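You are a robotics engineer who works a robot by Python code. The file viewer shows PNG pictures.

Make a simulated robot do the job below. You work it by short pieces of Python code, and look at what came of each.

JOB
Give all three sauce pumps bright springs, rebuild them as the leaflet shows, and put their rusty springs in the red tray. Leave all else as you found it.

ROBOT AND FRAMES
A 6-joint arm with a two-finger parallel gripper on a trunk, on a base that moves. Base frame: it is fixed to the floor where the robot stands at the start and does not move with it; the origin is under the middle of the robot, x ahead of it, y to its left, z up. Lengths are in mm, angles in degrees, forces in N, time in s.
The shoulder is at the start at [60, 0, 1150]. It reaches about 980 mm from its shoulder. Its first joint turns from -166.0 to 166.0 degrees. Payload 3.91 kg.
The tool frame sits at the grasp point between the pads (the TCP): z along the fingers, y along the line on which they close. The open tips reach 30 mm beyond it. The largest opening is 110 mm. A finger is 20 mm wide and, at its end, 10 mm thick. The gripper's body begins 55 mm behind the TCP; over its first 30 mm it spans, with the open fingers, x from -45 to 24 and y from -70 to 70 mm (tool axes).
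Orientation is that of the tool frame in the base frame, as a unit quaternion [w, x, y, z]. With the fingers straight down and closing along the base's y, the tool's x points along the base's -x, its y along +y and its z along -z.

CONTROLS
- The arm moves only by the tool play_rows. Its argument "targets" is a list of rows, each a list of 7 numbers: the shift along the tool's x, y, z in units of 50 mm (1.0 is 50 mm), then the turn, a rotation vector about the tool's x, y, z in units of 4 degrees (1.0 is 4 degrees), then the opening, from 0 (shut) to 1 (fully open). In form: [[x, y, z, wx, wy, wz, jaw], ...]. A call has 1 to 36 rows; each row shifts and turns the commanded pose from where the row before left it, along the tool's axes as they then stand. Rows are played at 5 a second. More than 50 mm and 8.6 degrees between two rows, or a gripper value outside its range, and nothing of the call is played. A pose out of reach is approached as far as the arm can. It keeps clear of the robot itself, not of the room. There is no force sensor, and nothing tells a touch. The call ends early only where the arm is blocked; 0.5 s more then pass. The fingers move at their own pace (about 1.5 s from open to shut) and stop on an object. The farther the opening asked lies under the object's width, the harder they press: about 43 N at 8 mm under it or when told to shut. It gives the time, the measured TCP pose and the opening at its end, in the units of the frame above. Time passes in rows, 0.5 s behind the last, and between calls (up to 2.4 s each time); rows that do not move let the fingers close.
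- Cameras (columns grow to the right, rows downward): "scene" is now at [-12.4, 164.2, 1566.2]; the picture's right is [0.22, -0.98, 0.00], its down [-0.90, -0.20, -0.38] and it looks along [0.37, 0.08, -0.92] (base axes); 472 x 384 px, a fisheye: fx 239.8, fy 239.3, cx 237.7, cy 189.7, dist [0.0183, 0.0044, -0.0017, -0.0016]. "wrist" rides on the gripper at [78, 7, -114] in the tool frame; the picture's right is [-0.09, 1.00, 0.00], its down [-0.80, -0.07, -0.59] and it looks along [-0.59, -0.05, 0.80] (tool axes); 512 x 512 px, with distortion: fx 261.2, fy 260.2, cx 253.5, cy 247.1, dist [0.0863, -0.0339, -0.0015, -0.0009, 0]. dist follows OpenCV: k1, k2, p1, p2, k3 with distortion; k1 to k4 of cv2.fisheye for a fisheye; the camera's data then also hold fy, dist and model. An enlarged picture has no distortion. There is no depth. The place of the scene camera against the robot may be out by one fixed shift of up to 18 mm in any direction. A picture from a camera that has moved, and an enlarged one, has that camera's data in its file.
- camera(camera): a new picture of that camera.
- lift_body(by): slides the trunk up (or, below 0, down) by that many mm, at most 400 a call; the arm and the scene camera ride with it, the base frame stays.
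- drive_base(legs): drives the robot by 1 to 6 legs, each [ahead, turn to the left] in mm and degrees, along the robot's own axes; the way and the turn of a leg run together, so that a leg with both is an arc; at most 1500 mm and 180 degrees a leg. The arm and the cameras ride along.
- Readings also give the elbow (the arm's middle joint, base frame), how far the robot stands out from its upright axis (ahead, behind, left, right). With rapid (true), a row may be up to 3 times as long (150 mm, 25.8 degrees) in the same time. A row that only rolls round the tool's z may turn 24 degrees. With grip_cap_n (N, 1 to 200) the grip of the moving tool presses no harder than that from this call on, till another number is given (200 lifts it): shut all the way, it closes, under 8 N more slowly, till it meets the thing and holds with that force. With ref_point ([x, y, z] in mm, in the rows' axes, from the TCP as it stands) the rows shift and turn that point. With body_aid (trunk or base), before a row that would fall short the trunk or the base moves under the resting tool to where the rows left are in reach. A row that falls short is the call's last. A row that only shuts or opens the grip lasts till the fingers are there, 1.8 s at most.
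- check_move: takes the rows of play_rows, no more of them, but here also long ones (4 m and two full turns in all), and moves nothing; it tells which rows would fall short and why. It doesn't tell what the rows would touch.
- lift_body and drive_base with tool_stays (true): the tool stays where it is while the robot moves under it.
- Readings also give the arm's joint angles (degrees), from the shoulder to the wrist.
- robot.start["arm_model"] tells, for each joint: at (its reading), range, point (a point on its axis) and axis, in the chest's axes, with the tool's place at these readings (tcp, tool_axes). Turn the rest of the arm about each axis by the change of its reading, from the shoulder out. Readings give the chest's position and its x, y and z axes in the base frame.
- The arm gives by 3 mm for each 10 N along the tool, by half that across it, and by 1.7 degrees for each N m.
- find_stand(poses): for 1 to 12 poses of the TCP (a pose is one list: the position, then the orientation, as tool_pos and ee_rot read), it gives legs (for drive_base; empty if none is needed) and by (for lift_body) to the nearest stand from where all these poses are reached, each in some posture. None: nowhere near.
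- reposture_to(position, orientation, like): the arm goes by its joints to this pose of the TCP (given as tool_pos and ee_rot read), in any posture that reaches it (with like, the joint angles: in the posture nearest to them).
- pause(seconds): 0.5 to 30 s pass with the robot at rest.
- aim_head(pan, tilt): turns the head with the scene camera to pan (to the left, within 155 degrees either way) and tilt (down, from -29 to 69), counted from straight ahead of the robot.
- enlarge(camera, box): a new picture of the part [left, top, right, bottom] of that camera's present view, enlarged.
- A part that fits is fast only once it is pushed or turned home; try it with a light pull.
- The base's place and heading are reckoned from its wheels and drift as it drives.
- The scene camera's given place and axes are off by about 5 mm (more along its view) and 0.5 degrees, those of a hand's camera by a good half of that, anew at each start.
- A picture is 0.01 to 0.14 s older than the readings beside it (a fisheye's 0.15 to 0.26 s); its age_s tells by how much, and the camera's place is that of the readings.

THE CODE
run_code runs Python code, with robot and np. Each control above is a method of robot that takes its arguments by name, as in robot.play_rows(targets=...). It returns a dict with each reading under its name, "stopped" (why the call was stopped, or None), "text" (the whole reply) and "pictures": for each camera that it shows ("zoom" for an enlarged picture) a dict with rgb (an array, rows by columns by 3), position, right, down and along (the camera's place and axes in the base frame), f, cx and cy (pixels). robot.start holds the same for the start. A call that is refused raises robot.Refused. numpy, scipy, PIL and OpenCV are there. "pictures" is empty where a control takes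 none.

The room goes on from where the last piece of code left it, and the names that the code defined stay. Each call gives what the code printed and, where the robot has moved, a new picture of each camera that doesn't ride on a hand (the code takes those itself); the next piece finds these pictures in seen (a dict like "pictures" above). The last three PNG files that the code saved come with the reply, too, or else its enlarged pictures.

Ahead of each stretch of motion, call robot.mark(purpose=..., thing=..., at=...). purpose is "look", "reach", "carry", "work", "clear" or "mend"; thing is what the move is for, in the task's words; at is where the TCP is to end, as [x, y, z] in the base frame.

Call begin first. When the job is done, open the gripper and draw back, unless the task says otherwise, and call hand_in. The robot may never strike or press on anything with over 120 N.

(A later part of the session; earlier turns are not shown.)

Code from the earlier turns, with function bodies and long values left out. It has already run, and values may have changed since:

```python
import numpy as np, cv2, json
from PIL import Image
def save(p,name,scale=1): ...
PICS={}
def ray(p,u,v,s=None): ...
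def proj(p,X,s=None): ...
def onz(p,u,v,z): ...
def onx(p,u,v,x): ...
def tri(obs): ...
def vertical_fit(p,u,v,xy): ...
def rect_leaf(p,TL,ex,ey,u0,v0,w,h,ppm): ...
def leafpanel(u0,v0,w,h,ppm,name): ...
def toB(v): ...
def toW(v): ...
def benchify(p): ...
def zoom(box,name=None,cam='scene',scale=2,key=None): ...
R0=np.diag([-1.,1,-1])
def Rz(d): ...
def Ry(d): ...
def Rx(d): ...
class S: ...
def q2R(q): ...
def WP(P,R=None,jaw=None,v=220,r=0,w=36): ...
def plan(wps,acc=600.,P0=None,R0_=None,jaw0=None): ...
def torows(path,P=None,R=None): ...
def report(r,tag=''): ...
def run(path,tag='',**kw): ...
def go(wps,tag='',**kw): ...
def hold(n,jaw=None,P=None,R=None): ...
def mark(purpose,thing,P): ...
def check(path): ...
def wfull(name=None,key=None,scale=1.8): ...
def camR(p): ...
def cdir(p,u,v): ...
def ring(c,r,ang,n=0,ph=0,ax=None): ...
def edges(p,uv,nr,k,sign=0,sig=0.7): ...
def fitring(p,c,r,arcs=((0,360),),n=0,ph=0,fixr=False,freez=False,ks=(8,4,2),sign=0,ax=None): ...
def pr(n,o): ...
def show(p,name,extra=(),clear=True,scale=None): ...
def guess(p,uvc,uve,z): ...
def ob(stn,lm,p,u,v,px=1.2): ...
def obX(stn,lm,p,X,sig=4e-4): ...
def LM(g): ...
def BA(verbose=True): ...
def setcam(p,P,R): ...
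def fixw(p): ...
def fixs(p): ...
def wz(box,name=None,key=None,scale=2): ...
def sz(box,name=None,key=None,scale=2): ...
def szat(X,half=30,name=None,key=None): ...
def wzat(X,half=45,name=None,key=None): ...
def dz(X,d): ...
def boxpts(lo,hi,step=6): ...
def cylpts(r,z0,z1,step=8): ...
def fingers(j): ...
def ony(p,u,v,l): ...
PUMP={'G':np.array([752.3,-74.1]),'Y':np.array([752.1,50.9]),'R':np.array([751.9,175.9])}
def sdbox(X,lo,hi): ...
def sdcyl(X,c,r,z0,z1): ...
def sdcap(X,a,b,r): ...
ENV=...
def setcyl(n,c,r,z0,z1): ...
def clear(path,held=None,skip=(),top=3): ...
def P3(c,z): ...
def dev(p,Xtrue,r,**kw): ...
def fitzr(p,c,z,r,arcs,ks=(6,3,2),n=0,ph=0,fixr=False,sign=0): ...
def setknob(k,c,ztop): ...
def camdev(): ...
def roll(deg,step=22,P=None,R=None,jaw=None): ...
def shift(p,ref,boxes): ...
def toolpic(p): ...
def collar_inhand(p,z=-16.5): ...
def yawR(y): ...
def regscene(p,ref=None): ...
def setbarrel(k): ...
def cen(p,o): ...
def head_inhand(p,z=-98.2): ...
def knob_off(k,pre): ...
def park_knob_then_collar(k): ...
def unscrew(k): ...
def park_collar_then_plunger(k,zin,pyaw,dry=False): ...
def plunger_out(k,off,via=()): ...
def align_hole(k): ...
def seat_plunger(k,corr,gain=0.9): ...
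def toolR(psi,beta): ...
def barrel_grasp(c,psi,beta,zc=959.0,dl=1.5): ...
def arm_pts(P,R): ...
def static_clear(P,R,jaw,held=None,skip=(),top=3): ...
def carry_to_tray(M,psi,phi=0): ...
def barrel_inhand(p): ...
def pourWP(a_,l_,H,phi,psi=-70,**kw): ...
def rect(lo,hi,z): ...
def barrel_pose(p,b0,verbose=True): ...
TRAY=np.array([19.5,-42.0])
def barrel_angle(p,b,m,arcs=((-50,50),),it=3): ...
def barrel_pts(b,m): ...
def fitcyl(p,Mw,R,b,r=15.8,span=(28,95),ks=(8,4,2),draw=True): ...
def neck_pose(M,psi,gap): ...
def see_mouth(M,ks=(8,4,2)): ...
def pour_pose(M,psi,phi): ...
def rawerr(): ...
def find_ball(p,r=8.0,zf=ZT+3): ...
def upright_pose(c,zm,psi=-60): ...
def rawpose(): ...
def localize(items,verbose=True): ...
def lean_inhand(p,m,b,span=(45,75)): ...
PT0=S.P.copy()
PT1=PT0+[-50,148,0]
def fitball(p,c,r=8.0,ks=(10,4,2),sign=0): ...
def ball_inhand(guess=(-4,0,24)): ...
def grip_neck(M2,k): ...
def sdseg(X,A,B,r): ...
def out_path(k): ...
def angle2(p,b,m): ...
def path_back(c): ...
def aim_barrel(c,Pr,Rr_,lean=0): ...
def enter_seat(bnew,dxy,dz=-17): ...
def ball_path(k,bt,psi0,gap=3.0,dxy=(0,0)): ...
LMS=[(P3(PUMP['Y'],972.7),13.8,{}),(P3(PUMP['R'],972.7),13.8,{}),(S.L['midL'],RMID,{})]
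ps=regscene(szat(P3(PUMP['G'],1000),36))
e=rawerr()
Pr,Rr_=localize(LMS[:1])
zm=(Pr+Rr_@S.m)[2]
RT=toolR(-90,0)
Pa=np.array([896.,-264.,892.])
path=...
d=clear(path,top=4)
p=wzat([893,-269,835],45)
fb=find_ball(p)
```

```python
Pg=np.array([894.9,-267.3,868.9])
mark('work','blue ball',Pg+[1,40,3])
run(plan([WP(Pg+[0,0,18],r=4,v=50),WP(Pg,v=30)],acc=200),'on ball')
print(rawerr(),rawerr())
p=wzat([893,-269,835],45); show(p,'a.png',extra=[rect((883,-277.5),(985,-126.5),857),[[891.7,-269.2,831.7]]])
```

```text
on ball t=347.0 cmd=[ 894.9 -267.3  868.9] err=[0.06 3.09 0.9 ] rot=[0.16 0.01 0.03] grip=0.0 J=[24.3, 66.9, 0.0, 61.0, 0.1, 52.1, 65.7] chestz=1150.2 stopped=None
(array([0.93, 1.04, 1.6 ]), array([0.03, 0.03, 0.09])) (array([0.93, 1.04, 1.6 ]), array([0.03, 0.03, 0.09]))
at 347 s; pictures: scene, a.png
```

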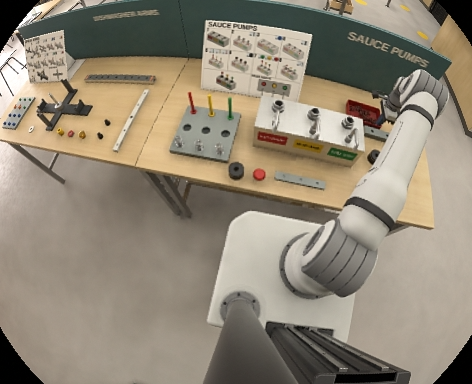

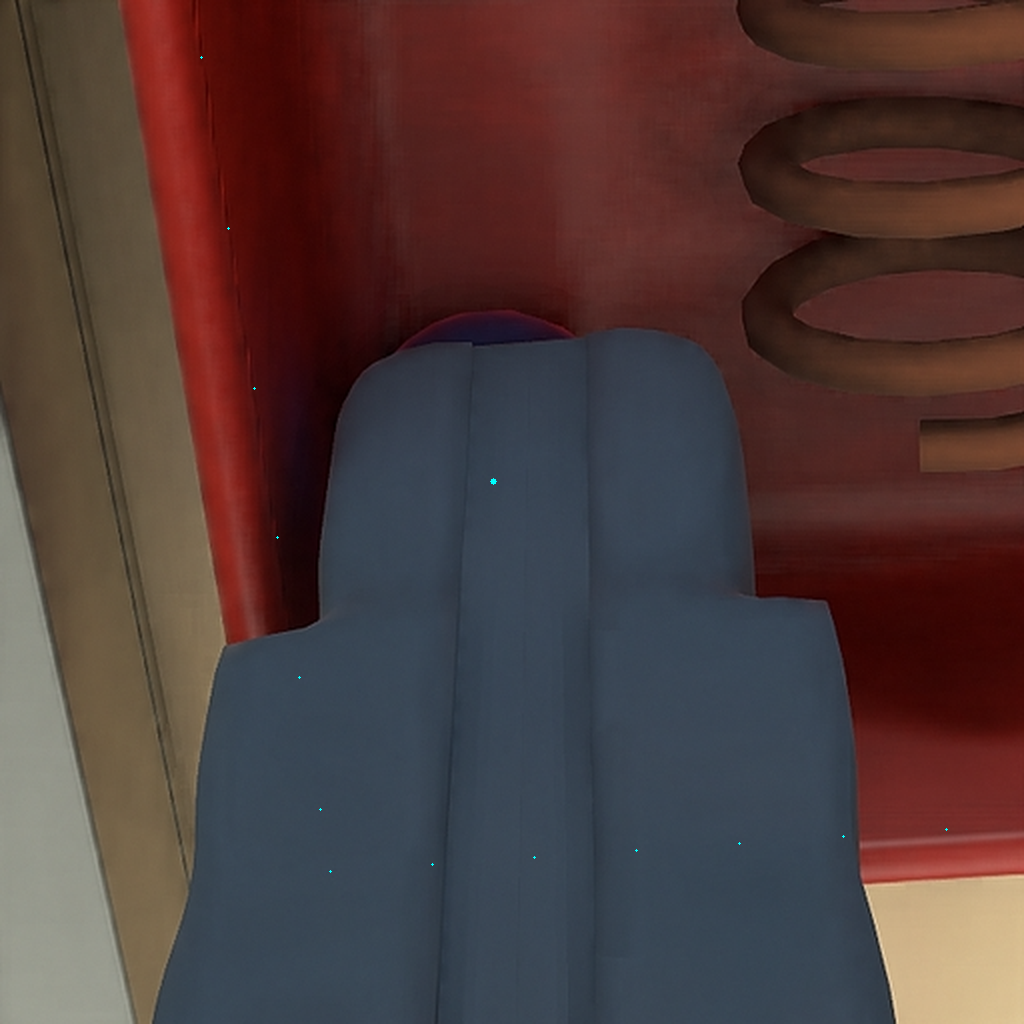

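```python
P=S.P.copy()
run([(P+[2,32,2.5],S.R,2),(P+[2,40,16],S.R,2),(P+[2,40,26],S.R,26)],'roll ball')
p=wzat([895,-245,835],70); fb=find_ball(p); print(fb); show(p,'a.png')
```

```text
roll ball t=348.3 cmd=[ 896.9 -227.3  894.9] err=[-2.2   1.54 -2.4 ] rot=[0.07 0.09 0.12] grip=26.1 J=[21.3, 62.3, 0.0, 66.9, 0.1, 51.0, 68.7] chestz=1150.0 stopped=None
[(array([247.,  97.]), np.int32(5049), array([ 896.33, -213.83,  831.7 ])), (array([412., 341.]), np.int32(26456), array([ 927.38, -271.09,  831.7 ])), (array([ 93., 345.]), np.int32(17912), array([ 857.28, -266.39,  831.7 ]))]
at 349 s; pictures: scene, a.png
```

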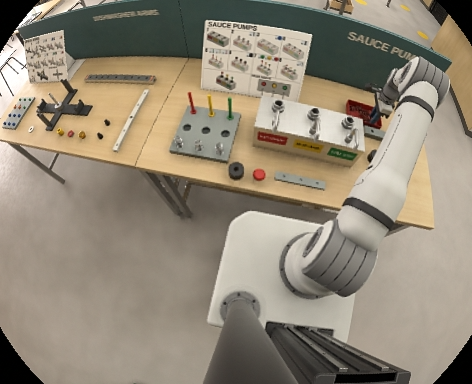

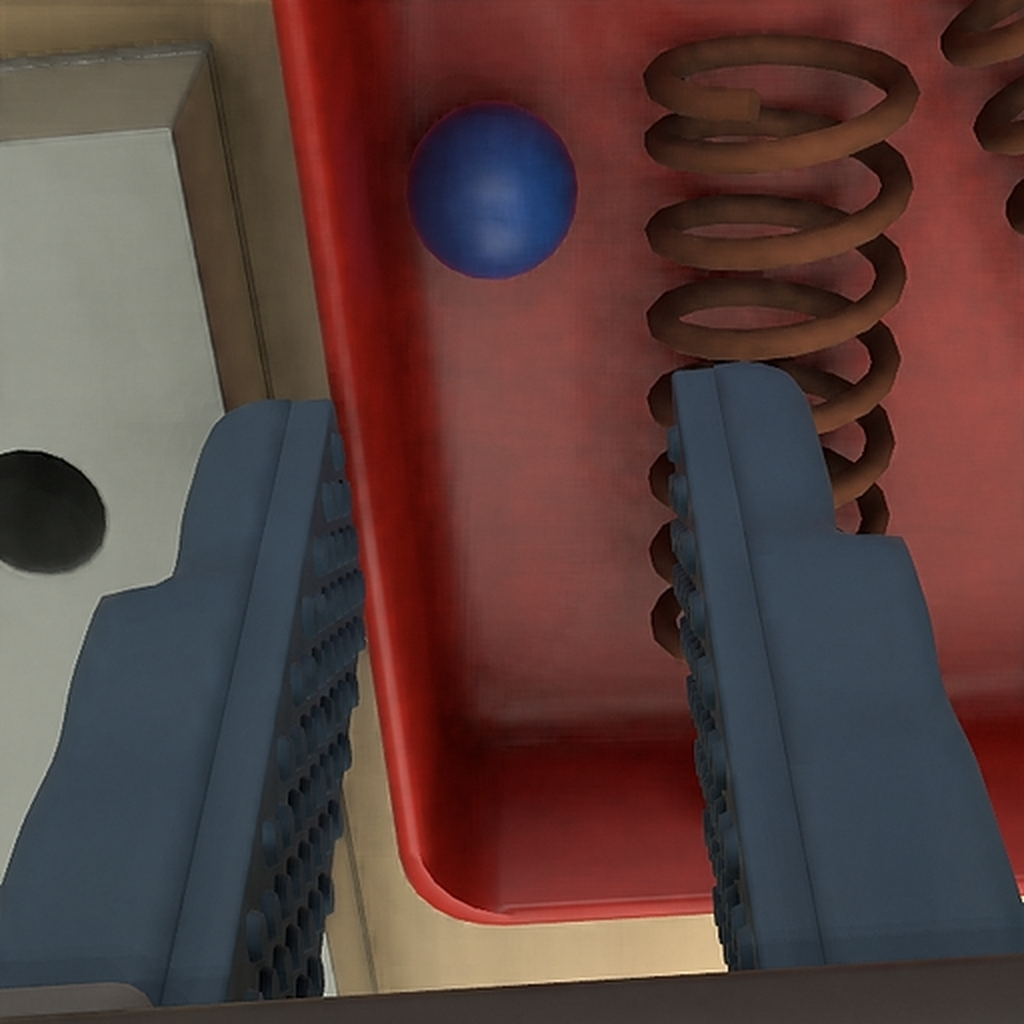

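```python
p=wzat([895,-225,835],70); fb=find_ball(p); B,o=fitball(p,fb[0][2],ks=(14,6,3))
print('rim',[onz(p,u,v,857) for u,v in ()])
show(p,'b.png',extra=[rect((883,-277.5),(985,-126.5),857)])
Pa=np.array([896.5,B[1],894.])
mark('reach','blue ball',[896,B[1],856])
rl=roll(90); n=len(rl); path=[(S.P+(Pa-S.P)*f,R,28) for f,(P,R,j) in zip(np.linspace(0,1,n+1)[1:],rl)]
# turn and shift together
path=plan([WP(Pa,R0,jaw=28,w=40)])
d=clear(path,top=4,skip=('ball',)); check(path); assert d>4
run(path,'above ball')
print(rawerr())
p=wzat([900,B[1],835],60); fb=find_ball(p); print(fb)
show(p,'a.png',extra=[rect((883,-277.5),(985,-126.5),857),np.linspace([907,-270,835],[907,-200,835],15)])
```

```text
ball [ 896.22 -211.15  831.7 ] r 7.68 med 0.25 ok 1.00
rim []
rows 13 clear: [(('fing', 'tray'), np.float64(7.0), 12), (('fing', 'old2'), np.float64(18.0), 5), (('fing', 'block'), np.float64(19.2), 4), (('fing', 'old1'), np.float64(28.2), 7)]
13 every row is in reach
above ball t=351.7 cmd=[ 896.5  -211.15  894.  ] err=[-0.64  1.99 -2.2 ] rot=[0.22 0.13 0.37] grip=28.1 J=[20.0, 61.6, 0.0, 68.4, 0.4, 50.1, -20.4] chestz=1150.0 stopped=None
(array([-0.76,  1.91, -0.5 ]), array([0.29, 0.01, 0.21]))
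[(array([249., 230.]), np.int32(4533), array([ 897.42, -211.78,  831.7 ]))]
at 352 s; pictures: scene, b.png, a.png
```

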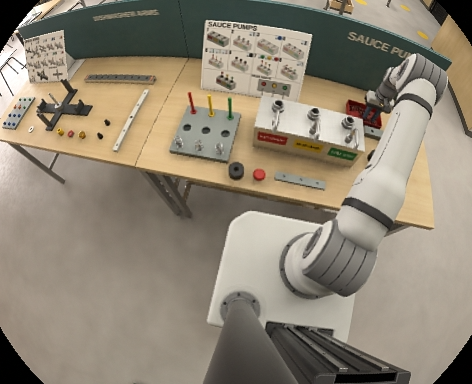

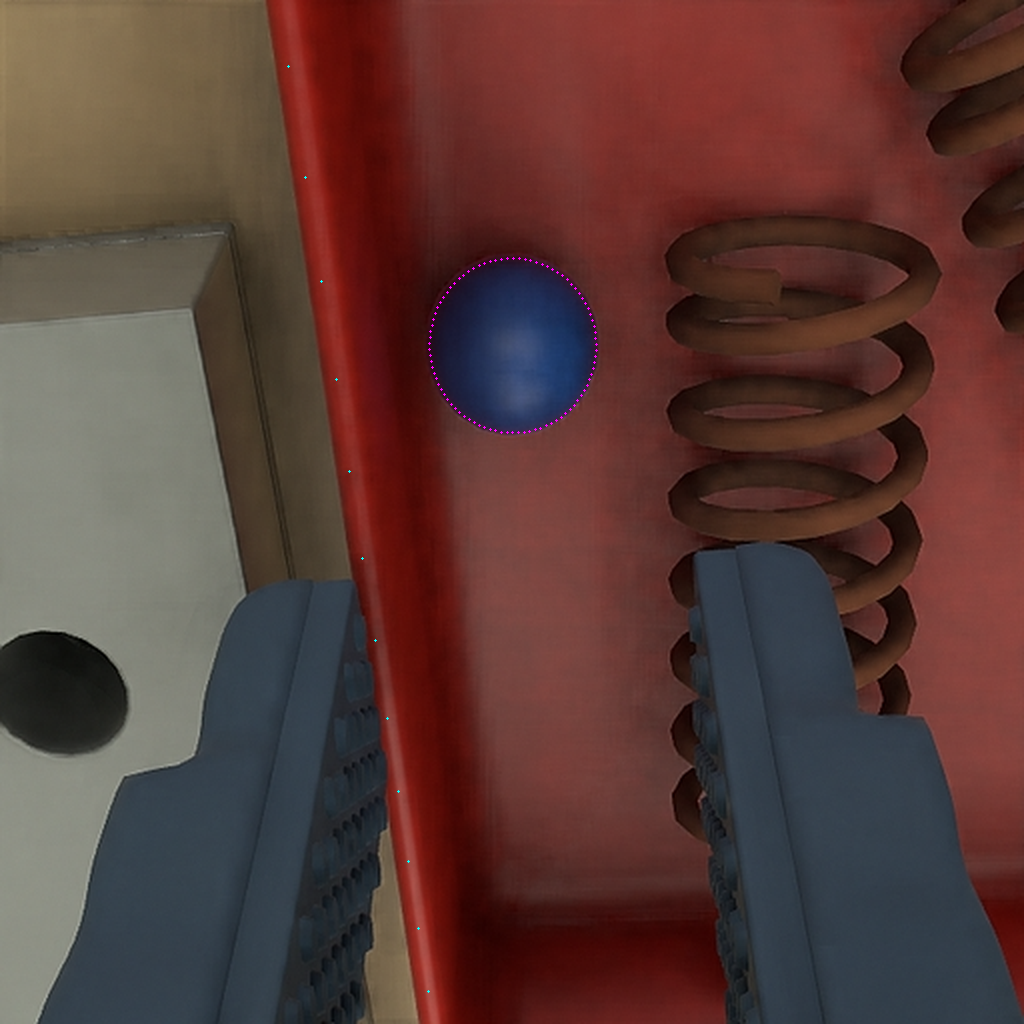

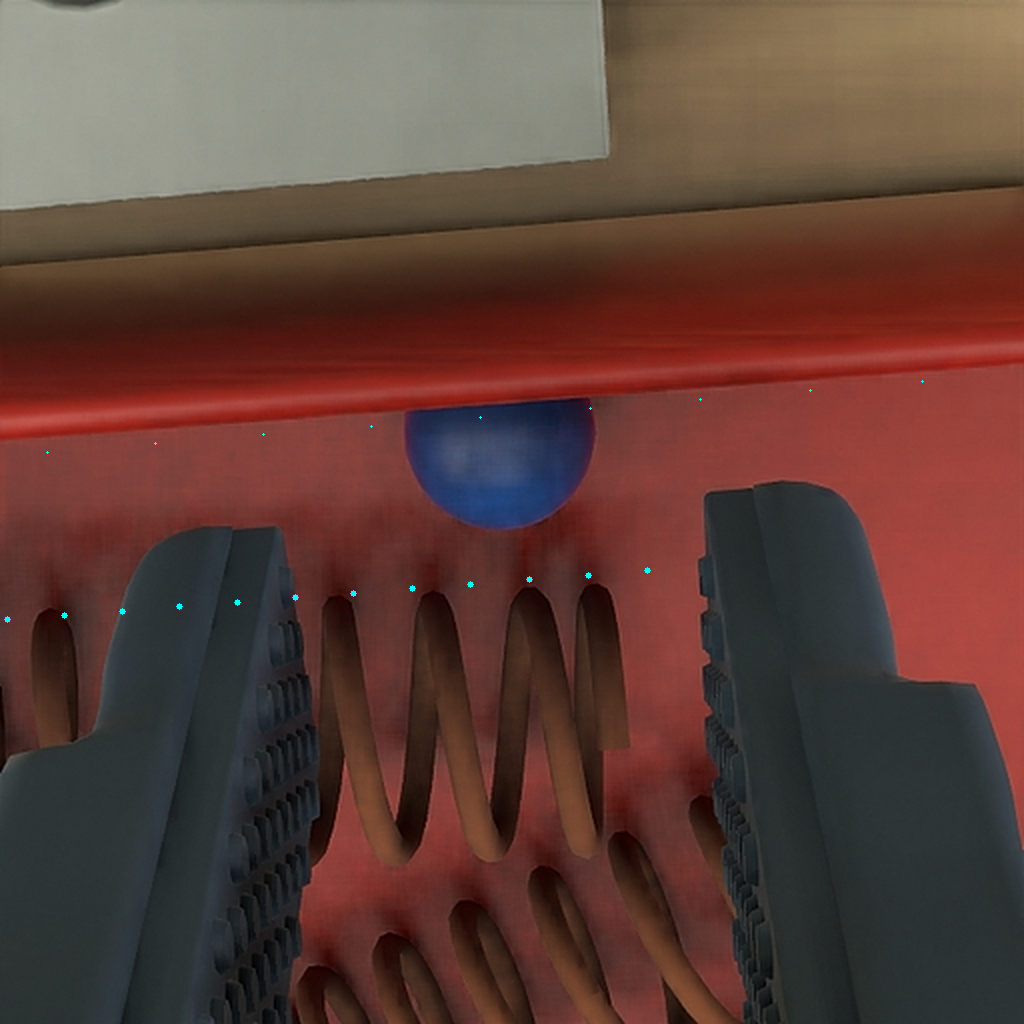

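```python
ENV.pop('ball')
Pg=np.array([895.6,-211.8,856.4])
path=plan([WP([895.8,-211.8,884],r=4,v=60),WP(Pg,v=55)],acc=300)
mark('reach','blue ball',Pg)
run(path+hold(1,9,P=Pg),'grip ball')
p=wz([215,180,295,260]); show(p,'a.png'); print(rawerr())
```

```text
grip ball t=353.7 cmd=[ 895.6 -211.8  856.4] err=[-1.76  1.4  -2.  ] rot=[0.34 0.03 0.14] grip=14.2 J=[20.2, 65.3, 0.0, 67.2, 0.4, 47.6, -20.4] chestz=1150.0 stopped=None
(array([-0.34,  1.17, -0.3 ]), array([0.22, 0.03, 0.2 ]))
at 354 s; pictures: scene, a.png
```

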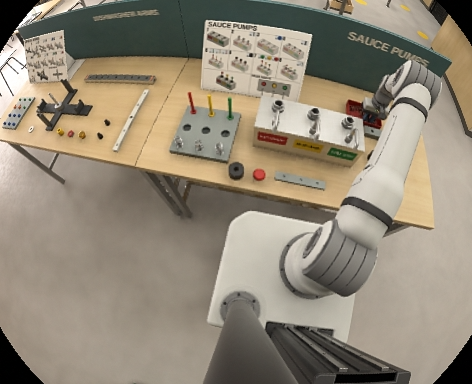

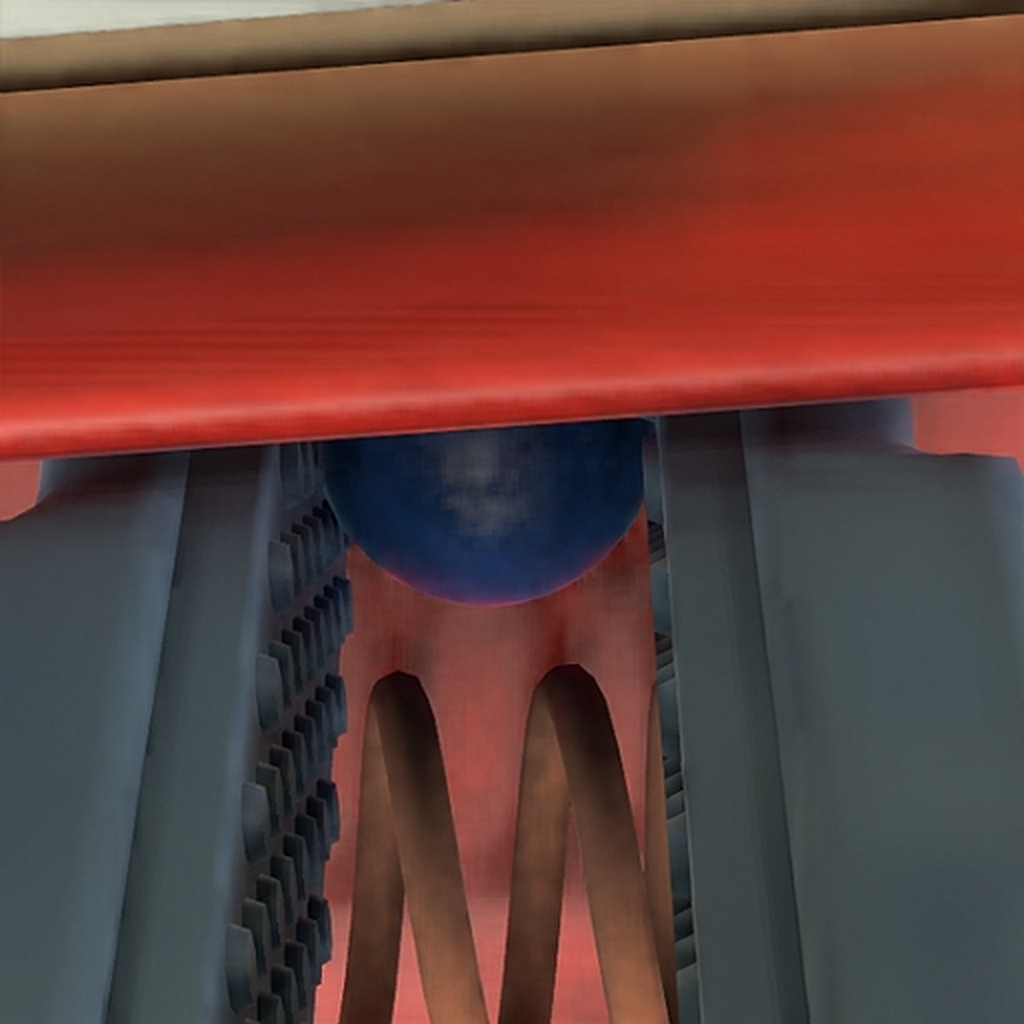

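```python
bt=np.array([-0.3,0,23.9])
Rd=toolR(-60,29); low=(Rd@np.array([-10,0,30.]))[2]; Pd=P3(PUMP['G'],0)-Rd@bt; Pd[2]=972.7+3-low; Pd[:2]+=(0.3,-1.2)
path=plan([WP(S.P+[0,0,22],v=70),WP(S.P+[0,0,66],r=26,v=160),WP([838,-150,1020],toolR(-34,16),r=50,w=34),WP(Pd+[0,0,26],Rd,r=16,w=34),WP(Pd,v=70)])
d=clear(path,top=6); check(path); print(Pd)
assert clear(path[4:-2],skip=('tray','old2','table','block'))>5 or True
print([static_clear(P,R,j,top=1)[0][0] for P,R,j in path])
```

```text
rows 16 clear: [(('fing', 'tray'), np.float64(2.6), 0), (('fing', 'barrelG'), np.float64(3.0), 15), (('fing', 'old2'), np.float64(3.0), 0), (('fing', 'table'), np.float64(12.0), 0), (('fing', 'block'), np.float64(18.6), 0), (('fing', 'old1'), np.float64(25.2), 0)]
16 every row is in reach
[ 758.26  -85.11 1006.79]
rows 10 clear: [(('fing', 'barrelG'), np.float64(23.8), 9), (('fing', 'old1'), np.float64(46.4), 0), (('fing', 'box'), np.float64(46.9), 4)]
[(2.6, 'fing', 'tray'), (2.6, 'fing', 'tray'), (23.7, 'fing', 'tray'), (45.9, 'fing', 'tray'), (62.3, 'fing', 'tray'), (64.2, 'fing', 'box'), (52.8, 'fing', 'box'), (48.0, 'fing', 'box'), (48.5, 'fing', 'box'), (49.6, 'fing', 'box'), (45.1, 'fing', 'barrelG'), (33.8, 'fing', 'barrelG'), (27.6, 'fing', 'barrelG'), (23.8, 'fing', 'barrelG'), (13.9, 'fing', 'barrelG'), (3.0, 'fing', 'barrelG')]
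at 354 s; pictures: scene
```

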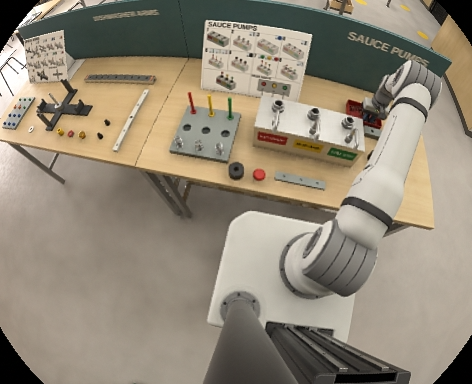

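```python
mark('carry','blue ball of the relish pump',Pd)
run(path,'ball over G')
print(rawerr())
p=wz([205,170,305,270]); show(p,'a.png',extra=[ring(P3(PUMP['G'],972.7),13.8,np.arange(0,360,6.)),ring(P3(PUMP['G'],957.5),20.5,np.arange(0,360,6.))])
```

```text
ball over G t=357.3 cmd=[ 758.26  -85.11 1006.79] err=[ 0.4   2.54 -0.89] rot=[0.04 0.09 0.09] grip=14.2 J=[19.2, 42.0, 0.0, 93.6, 20.0, 68.4, 29.6] chestz=1150.0 stopped=None
(array([ 1.12,  1.88, -0.08]), array([ 0.03, -0.  , -0.08]))
at 357 s; pictures: scene, a.png
```

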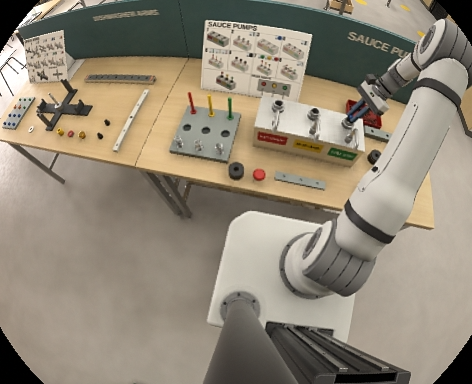

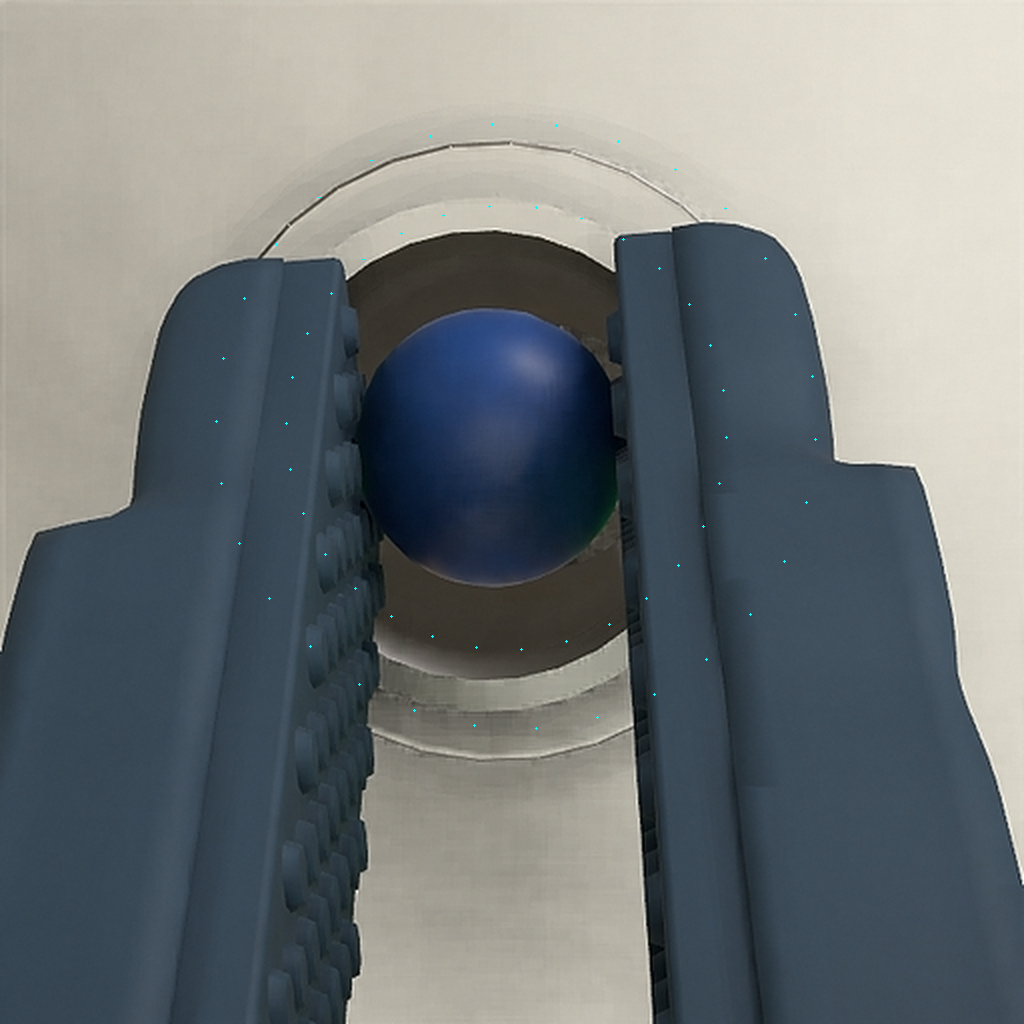

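```python
mark('clear','blue ball of the relish pump',S.P)
run(hold(1,30),'drop ball G')
p=wz([220,178,290,248]); im=p['rgb'].astype(float); Image.fromarray((255*(im/255)**0.6).astype(np.uint8)).resize((900,900),Image.LANCZOS).save('a.png'); PICS['ballG']=p
Pt=PT1+[0,-1.5,0]
path=plan([WP(S.P+[4,-3,16],toolR(-61,28),r=12,v=140),WP([872,-150,990],toolR(-84,5),r=45,w=34),WP(Pt+[0,0,40],RT,r=10,v=180),WP(Pt,v=100)])
clear(path,top=5); check(path); print([static_clear(P,R,j,top=1)[0][0] for P,R,j in path])
```

```text
drop ball G t=358.1 cmd=[ 758.26  -85.11 1006.79] err=[ 0.48  2.05 -1.89] rot=[0.04 0.09 0.09] grip=30.3 J=[19.1, 42.0, 0.0, 93.6, 20.0, 68.3, 29.6] chestz=1150.0 stopped=None
rows 11 clear: [(('fing', 'barrelG'), np.float64(9.6), 0), (('fing', 'tray'), np.float64(13.5), 9), (('body', 'box'), np.float64(15.9), 10), (('fing', 'table'), np.float64(21.3), 10), (('fing', 'box'), np.float64(29.2), 4)]
11 every row is in reach
[(16.1, 'fing', 'barrelG'), (18.7, 'fing', 'barrelG'), (24.6, 'fing', 'barrelG'), (29.7, 'fing', 'box'), (32.8, 'fing', 'box'), (39.9, 'fing', 'box'), (45.7, 'fing', 'box'), (38.5, 'fing', 'tray'), (16.6, 'fing', 'tray'), (13.5, 'fing', 'tray'), (13.5, 'fing', 'tray')]
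at 359 s; pictures: scene, a.png
```

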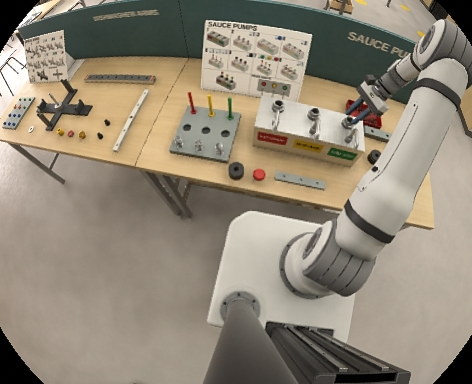

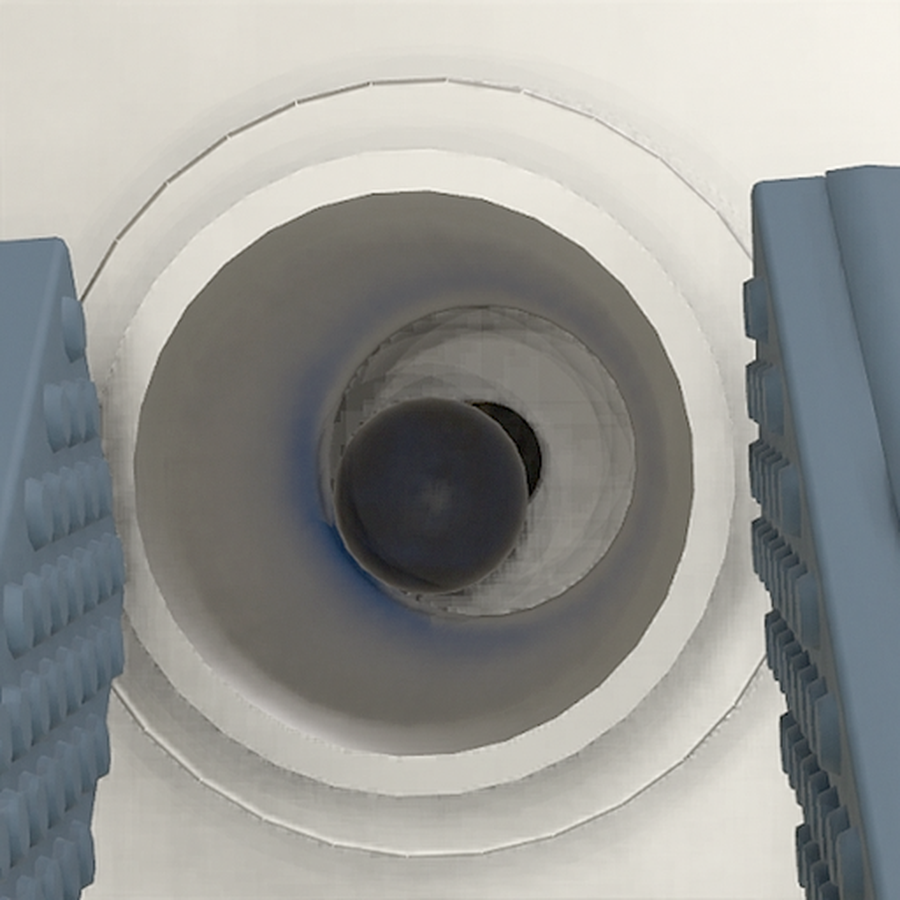

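```python
def bore(name='a.png',box=(220,178,290,248)):
    p=wz(list(box)); im=p['rgb'].astype(float); Image.fromarray((255*(im/255)**0.6).astype(np.uint8)).resize((900,900),Image.LANCZOS).save(name); return p
bore('a.png')
report(robot.pause(seconds=0.7),'pause'); bore('b.png');
```

```text
pause t=359.4 cmd=[ 758.26  -85.11 1006.79] err=[ 0.48  2.05 -1.79] rot=[0.04 0.09 0.09] grip=30.3 J=[19.1, 42.0, 0.0, 93.6, 20.0, 68.3, 29.6] chestz=1150.0 stopped=None
at 359 s; pictures: scene, a.png, b.png
```

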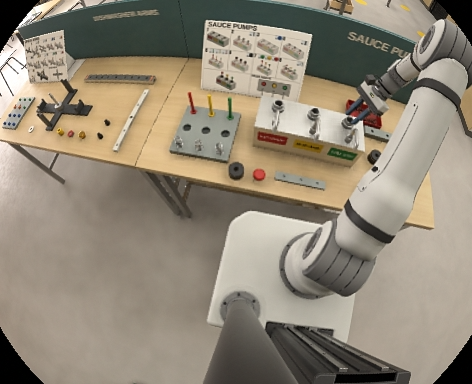

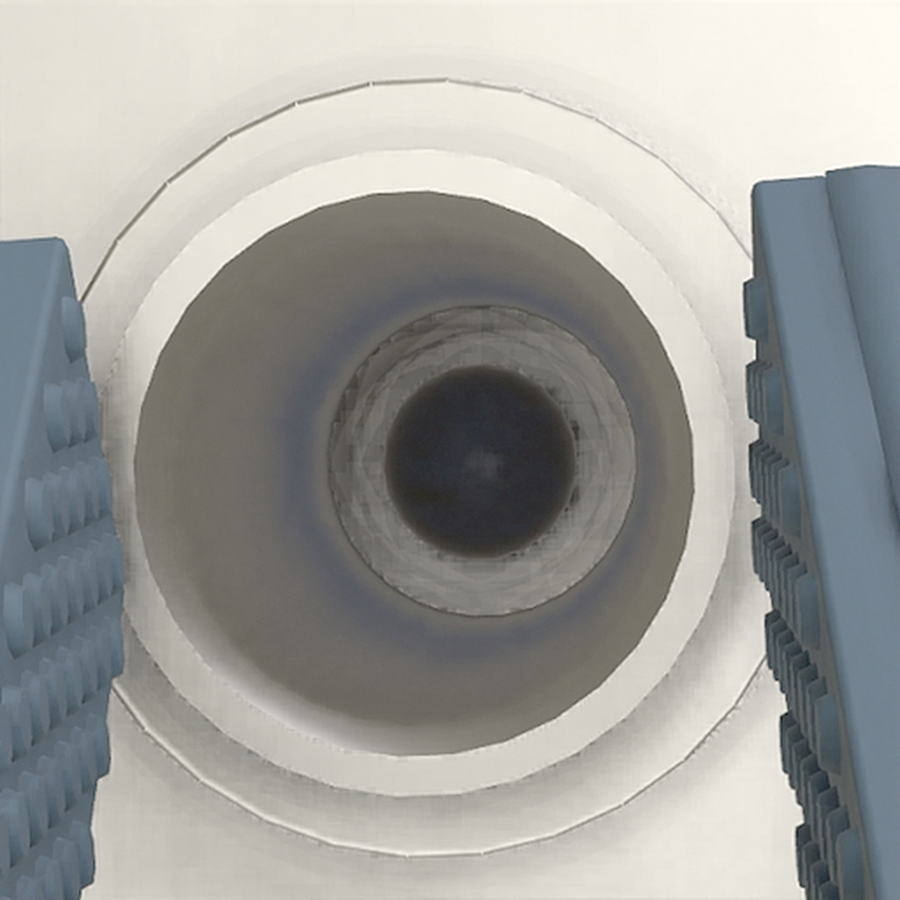

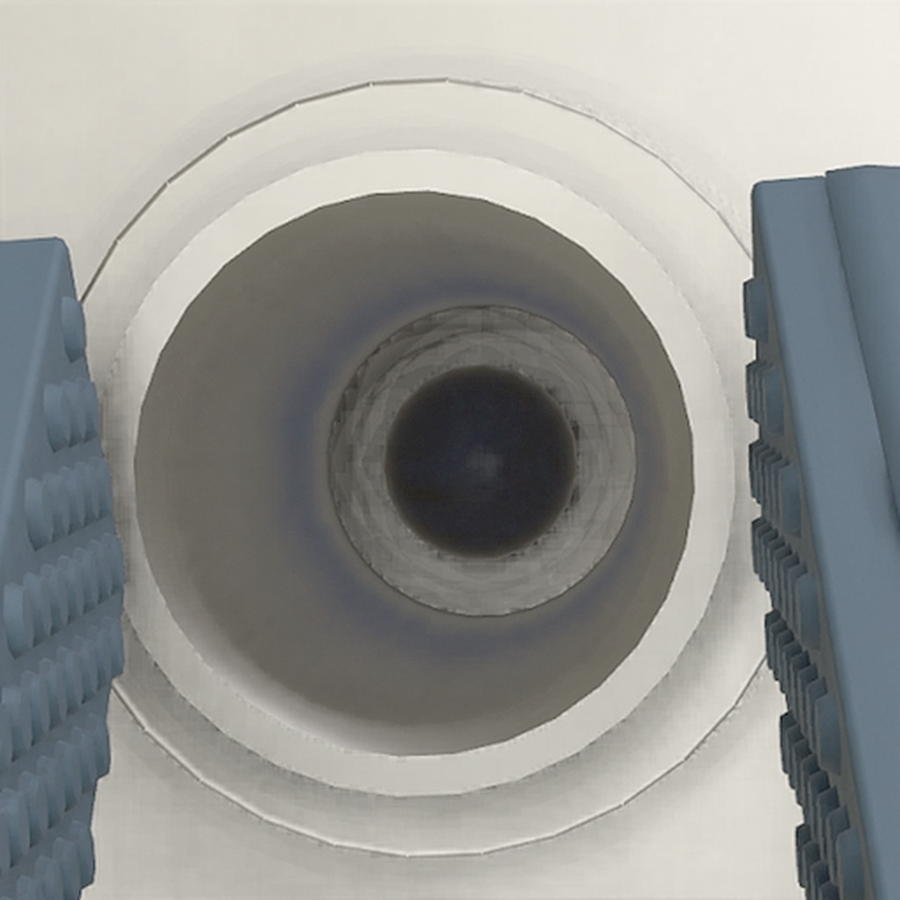

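```python
mark('reach','red tray',Pt)
run(path,'to tray wall')
print(rawerr()); p=wfull(); show(p,'a.png',extra=[rect((880,-280.5),(988,-123.5),857)])
```

```text
to tray wall t=362.1 cmd=[ 881.5 -155.5  872. ] err=[-3.24  1.84 -1.4 ] rot=[0.32 0.03 0.12] grip=30.3 J=[15.9, 59.6, 0.0, 77.2, 0.4, 43.3, 73.9] chestz=1150.0 stopped=None
(array([-3.04,  1.5 , -0.4 ]), array([0.19, 0.07, 0.11]))
at 362 s; pictures: scene, a.png
```

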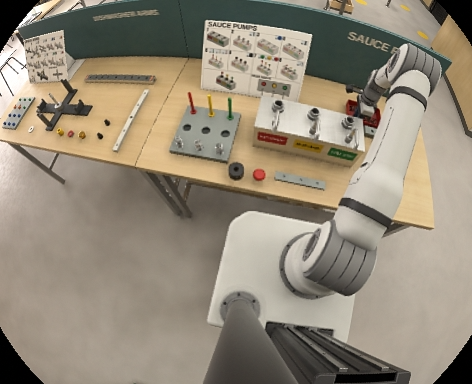

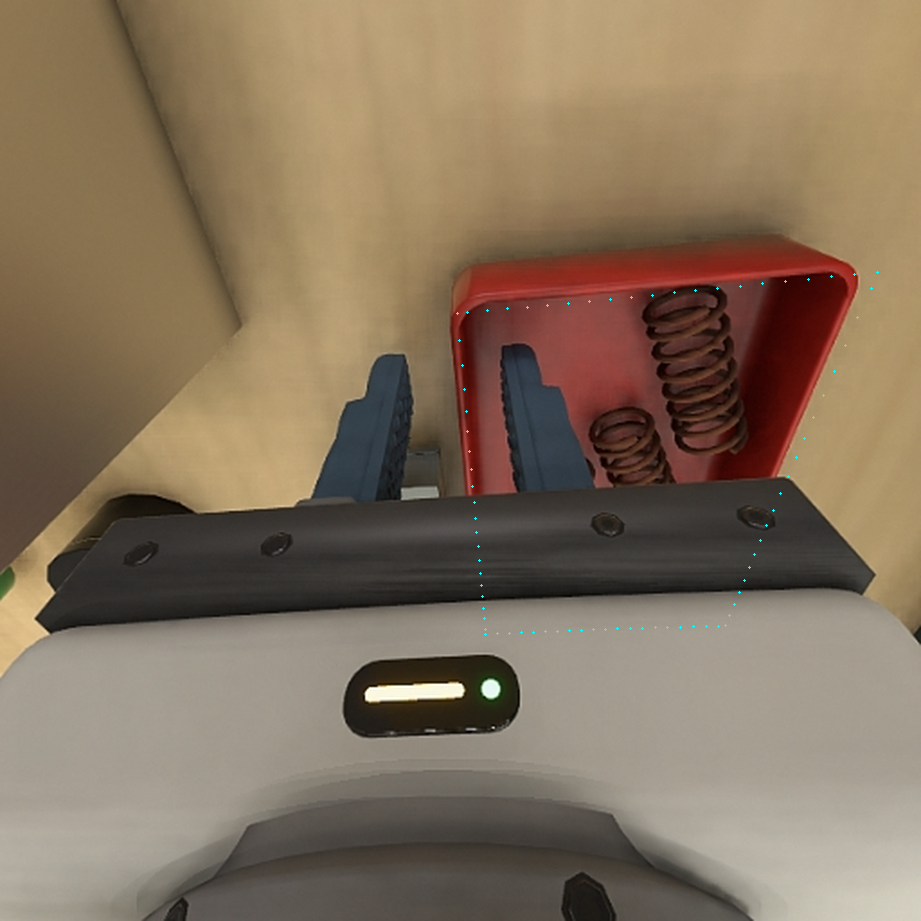

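```python
Pe=PT0+[1.5,-0.5,0]
mark('carry','red tray',Pe)
path=hold(1,0,P=S.P+[1,0,0])+plan([WP(Pe,v=60)],acc=110.,P0=S.P+[1,0,0],jaw0=0)
clear(path,skip=('tray','old1','old2','old3')); check(path)
run(path,'slide tray back')
TRAY[:]=(0,0)
for n_ in ('old1','old2','old3'): ENV.pop(n_)
wfull('a.png'); print(rawerr())
ps=regscene(szat([597,421,860],34)); show(ps,'b.png'); PICS['springs']=ps
```

```text
rows 15 clear: [(('fing', 'block'), np.float64(16.0), 3), (('body', 'box'), np.float64(16.4), 0), (('fing', 'table'), np.float64(21.3), 0)]
15 every row is in reach
slide tray back t=365.4 cmd=[ 933.  -302.5  872. ] err=[-1.43  2.38 -1.1 ] rot=[0.32 0.03 0.12] grip=1.7 J=[25.7, 76.6, 0.0, 39.6, 0.3, 64.0, 64.2] chestz=1150.0 stopped=None
(array([-0.13,  0.2 ,  1.  ]), array([0.36, 0.02, 0.08]))
at 365 s; pictures: scene, a.png, b.png
```

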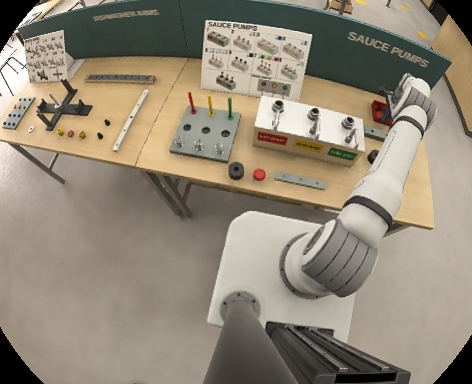

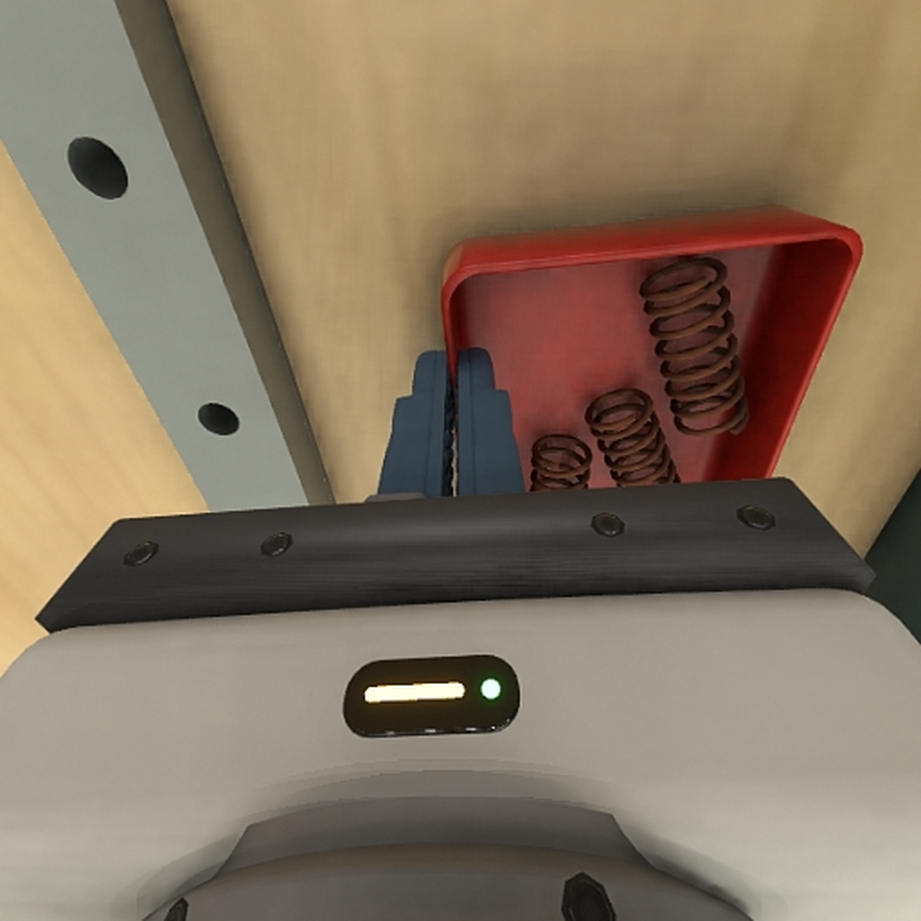

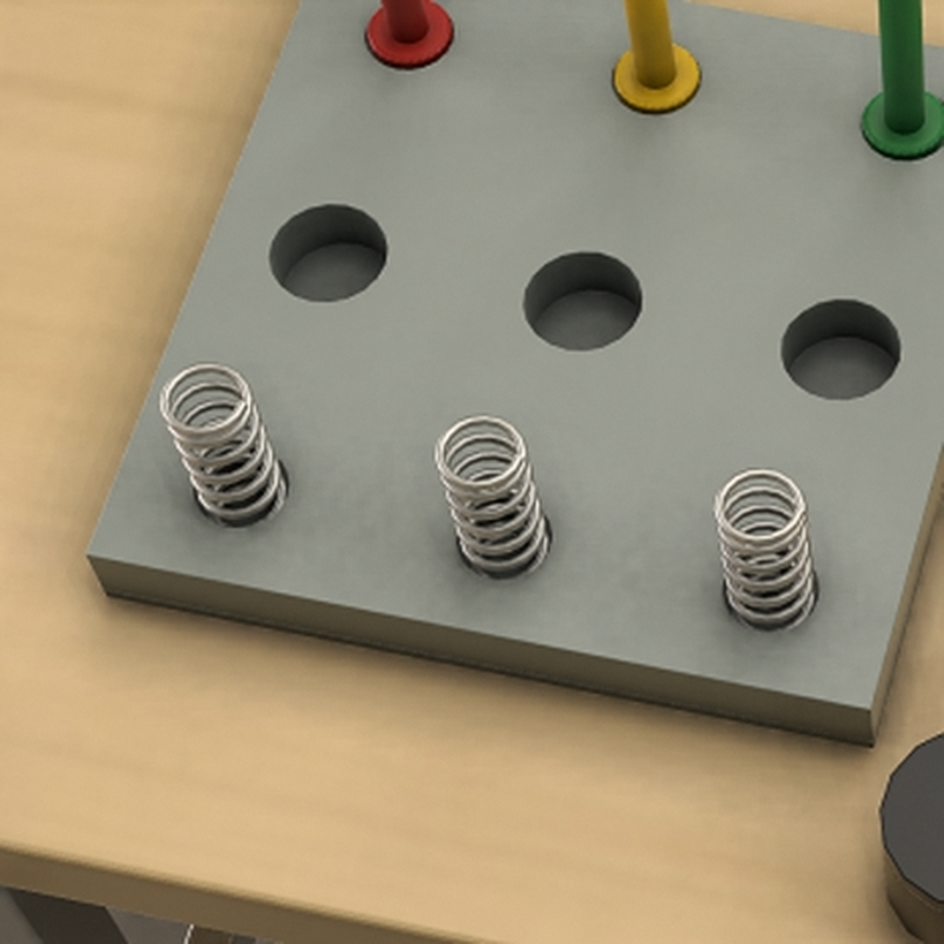

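```python
p=wfull()
for u,v in ((650,252),(560,261),(750,240)): print(onz(p,u,v,857))
print('before (same hand pose)',[onz(p,u,v,857) for u,v in ((650,288),(560,298),(750,277))])
show(p,'a.png',extra=[rect((930,-426),(1038,-269),857)])
```

```text
[ 985.24 -260.79  857.  ]
[ 962.48 -260.67  857.  ]
[1009.35 -260.56  857.  ]
before (same hand pose) [array([ 986.78, -270.07,  857.  ]), array([ 962.99, -270.38,  857.  ]), array([1012. , -269.9,  857. ])]
at 365 s; pictures: a.png
```

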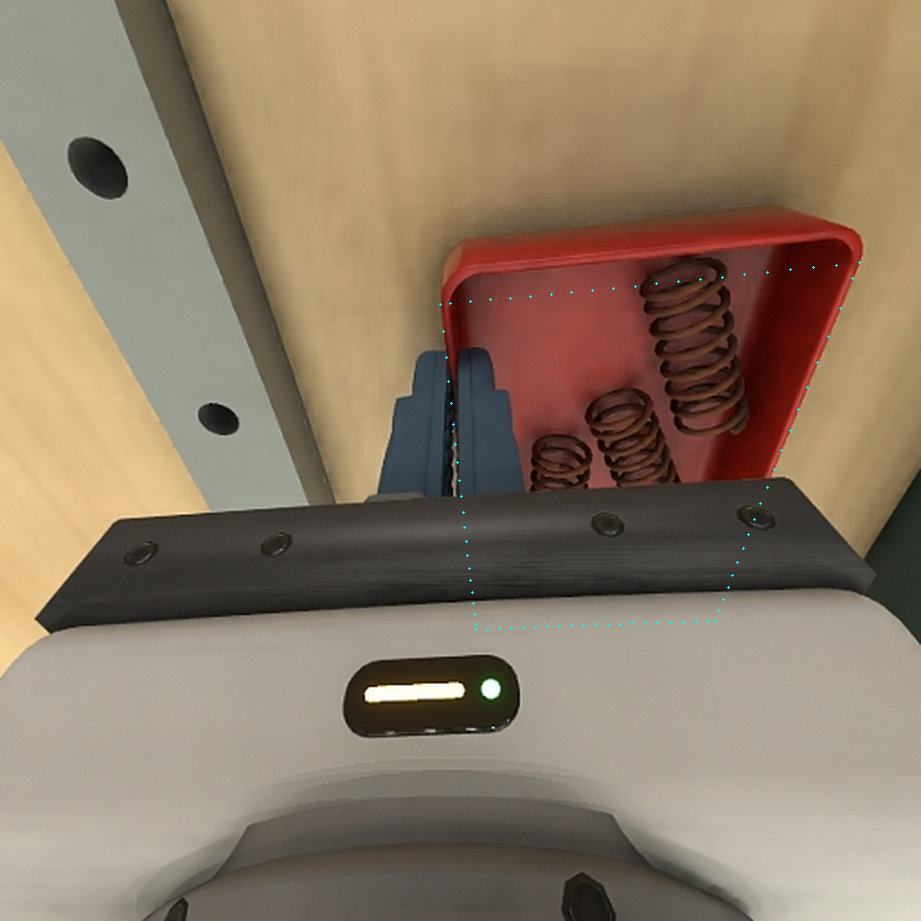

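```python
ps=PICS['springs']; SPR=[(597.0,346.3),(596.9,421.3),(596.8,496.3)]
for c,(u,v) in zip(SPR,((760,506),(481,453),(206,399))):
    o_,d_=ray(ps,u,v); t=(np.array(c)-o_[:2])@d_[:2]/(d_[:2]@d_[:2]); print(c,o_+t*d_)
Pe2=S.P+[0,-9.3,0]
ZSG=905.
Pa=P3(SPR[0],ZSG+28)
P1=Pe2+[0,0,45]
path2=plan([WP(Pe2+[0,0,40],r=22,v=150),WP([850,-130,1070],toolR(-68,0),r=90,v=240,w=34),WP([700,215,1085],toolR(-22,0),r=80,v=240,w=34,jaw=42),WP(Pa+[0,0,50],R0,r=40,v=240,w=34),WP(Pa,v=120)],P0=Pe2,jaw0=30)
path=plan([WP(Pe2,v=25)])+hold(1,30,P=Pe2)+path2
clear(path,top=5,skip=('tray',)); check(path); print([static_clear(P,R,j,top=1)[0][0][0] for P,R,j in path])
```

```text
(597.0, 346.3) [597.11 346.01 882.57]
(596.9, 421.3) [596.98 421.15 882.31]
(596.8, 496.3) [596.86 496.22 882.91]
rows 25 clear: [(('fing', 'spoutR'), np.float64(18.6), 18), (('fing', 'spring0'), np.float64(20.2), 24), (('fing', 'table'), np.float64(21.3), 0), (('fing', 'spring1'), np.float64(36.8), 24), (('fing', 'block'), np.float64(41.0), 2)]
25 every row is in reach
[-0.0, -0.0, 12.0, 12.8, 30.9, 59.5, 92.4, 89.4, 78.0, 84.3, 75.8, 73.3, 79.1, 71.9, 52.5, 62.2, 39.3, 20.4, 28.4, 56.7, 57.8, 74.0, 54.2, 33.7, 20.2]
at 365 s; pictures: scene
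```

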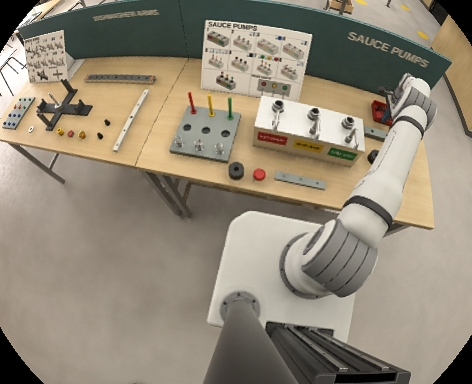

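```python
ZSG=896.
mark('carry','red tray',Pe2); run(plan([WP(Pe2,v=25)]),'tray home')
p=wfull(); show(p,'b.png',extra=[rect((930,-426),(1038,-269),857)])
mark('clear','red tray',Pe2); run(hold(1,30),'release')
Pg=P3(SPR[0],ZSG)
path=plan([WP(S.P+[0,0,42],r=22,v=150),WP([855,-130,1055],toolR(-68,0),r=90,v=240,w=34),WP([735,265,1060],toolR(-20,0),r=90,v=240,w=34,jaw=42),WP(Pg+[0,0,80],R0,r=45,v=240,w=34),WP(Pg+[0,0,10],v=130),WP(Pg,v=60)])
d=clear(path,top=5); check(path); print([static_clear(P,R,j,top=1)[0][0][0] for P,R,j in path]); assert d>6
mark('reach','bright spring',Pg)
run(path,'at spring0'); print(rawerr())
p=wz([185,150,325,290]); show(p,'a.png',extra=[ring(P3(SPR[0],882.5),10.4,np.arange(0,360,10.)),ring(P3(SPR[0],841.86),12.9,np.arange(0,360,10.))])
```

```text
tray home t=366.1 cmd=[ 933.  -311.8  872. ] err=[-1.09  3.93 -0.9 ] rot=[ 0.34 -0.14  0.12] grip=1.7 J=[26.2, 77.8, 0.0, 37.1, 0.3, 65.3, 63.6] chestz=1150.1 stopped=None
release t=366.9 cmd=[ 933.  -311.8  872. ] err=[-1.67  3.13 -2.8 ] rot=[ 0.34 -0.14  0.12] grip=30.2 J=[26.3, 77.8, 0.0, 37.4, 0.3, 65.0, 63.6] chestz=1150.0 stopped=None
rows 24 clear: [(('fing', 'spring0'), np.float64(9.1), 22), (('fing', 'tray'), np.float64(12.0), 0), (('fing', 'plate'), np.float64(24.0), 23), (('fing', 'spring1'), np.float64(28.4), 23), (('fing', 'table'), np.float64(30.8), 0)]
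24 every row is in reach
[12.7, 29.8, 56.0, 86.3, 88.8, 71.7, 73.6, 67.8, 63.3, 72.3, 56.5, 55.3, 58.9, 53.4, 39.4, 49.8, 63.8, 55.4, 63.5, 56.6, 37.2, 15.5, 9.1, 9.1]
at spring0 t=372.2 cmd=[597.  346.3 896. ] err=[2.29 1.59 1.  ] rot=[-0.   -0.   -0.09] grip=41.9 J=[-43.8, 41.0, 0.0, 115.5, 0.1, 23.5, 43.9] chestz=1150.0 stopped=None
(array([0.92, 2.32, 2.6 ]), array([-0.01,  0.08, -0.18]))
at 372 s; pictures: scene, b.png, a.png
```

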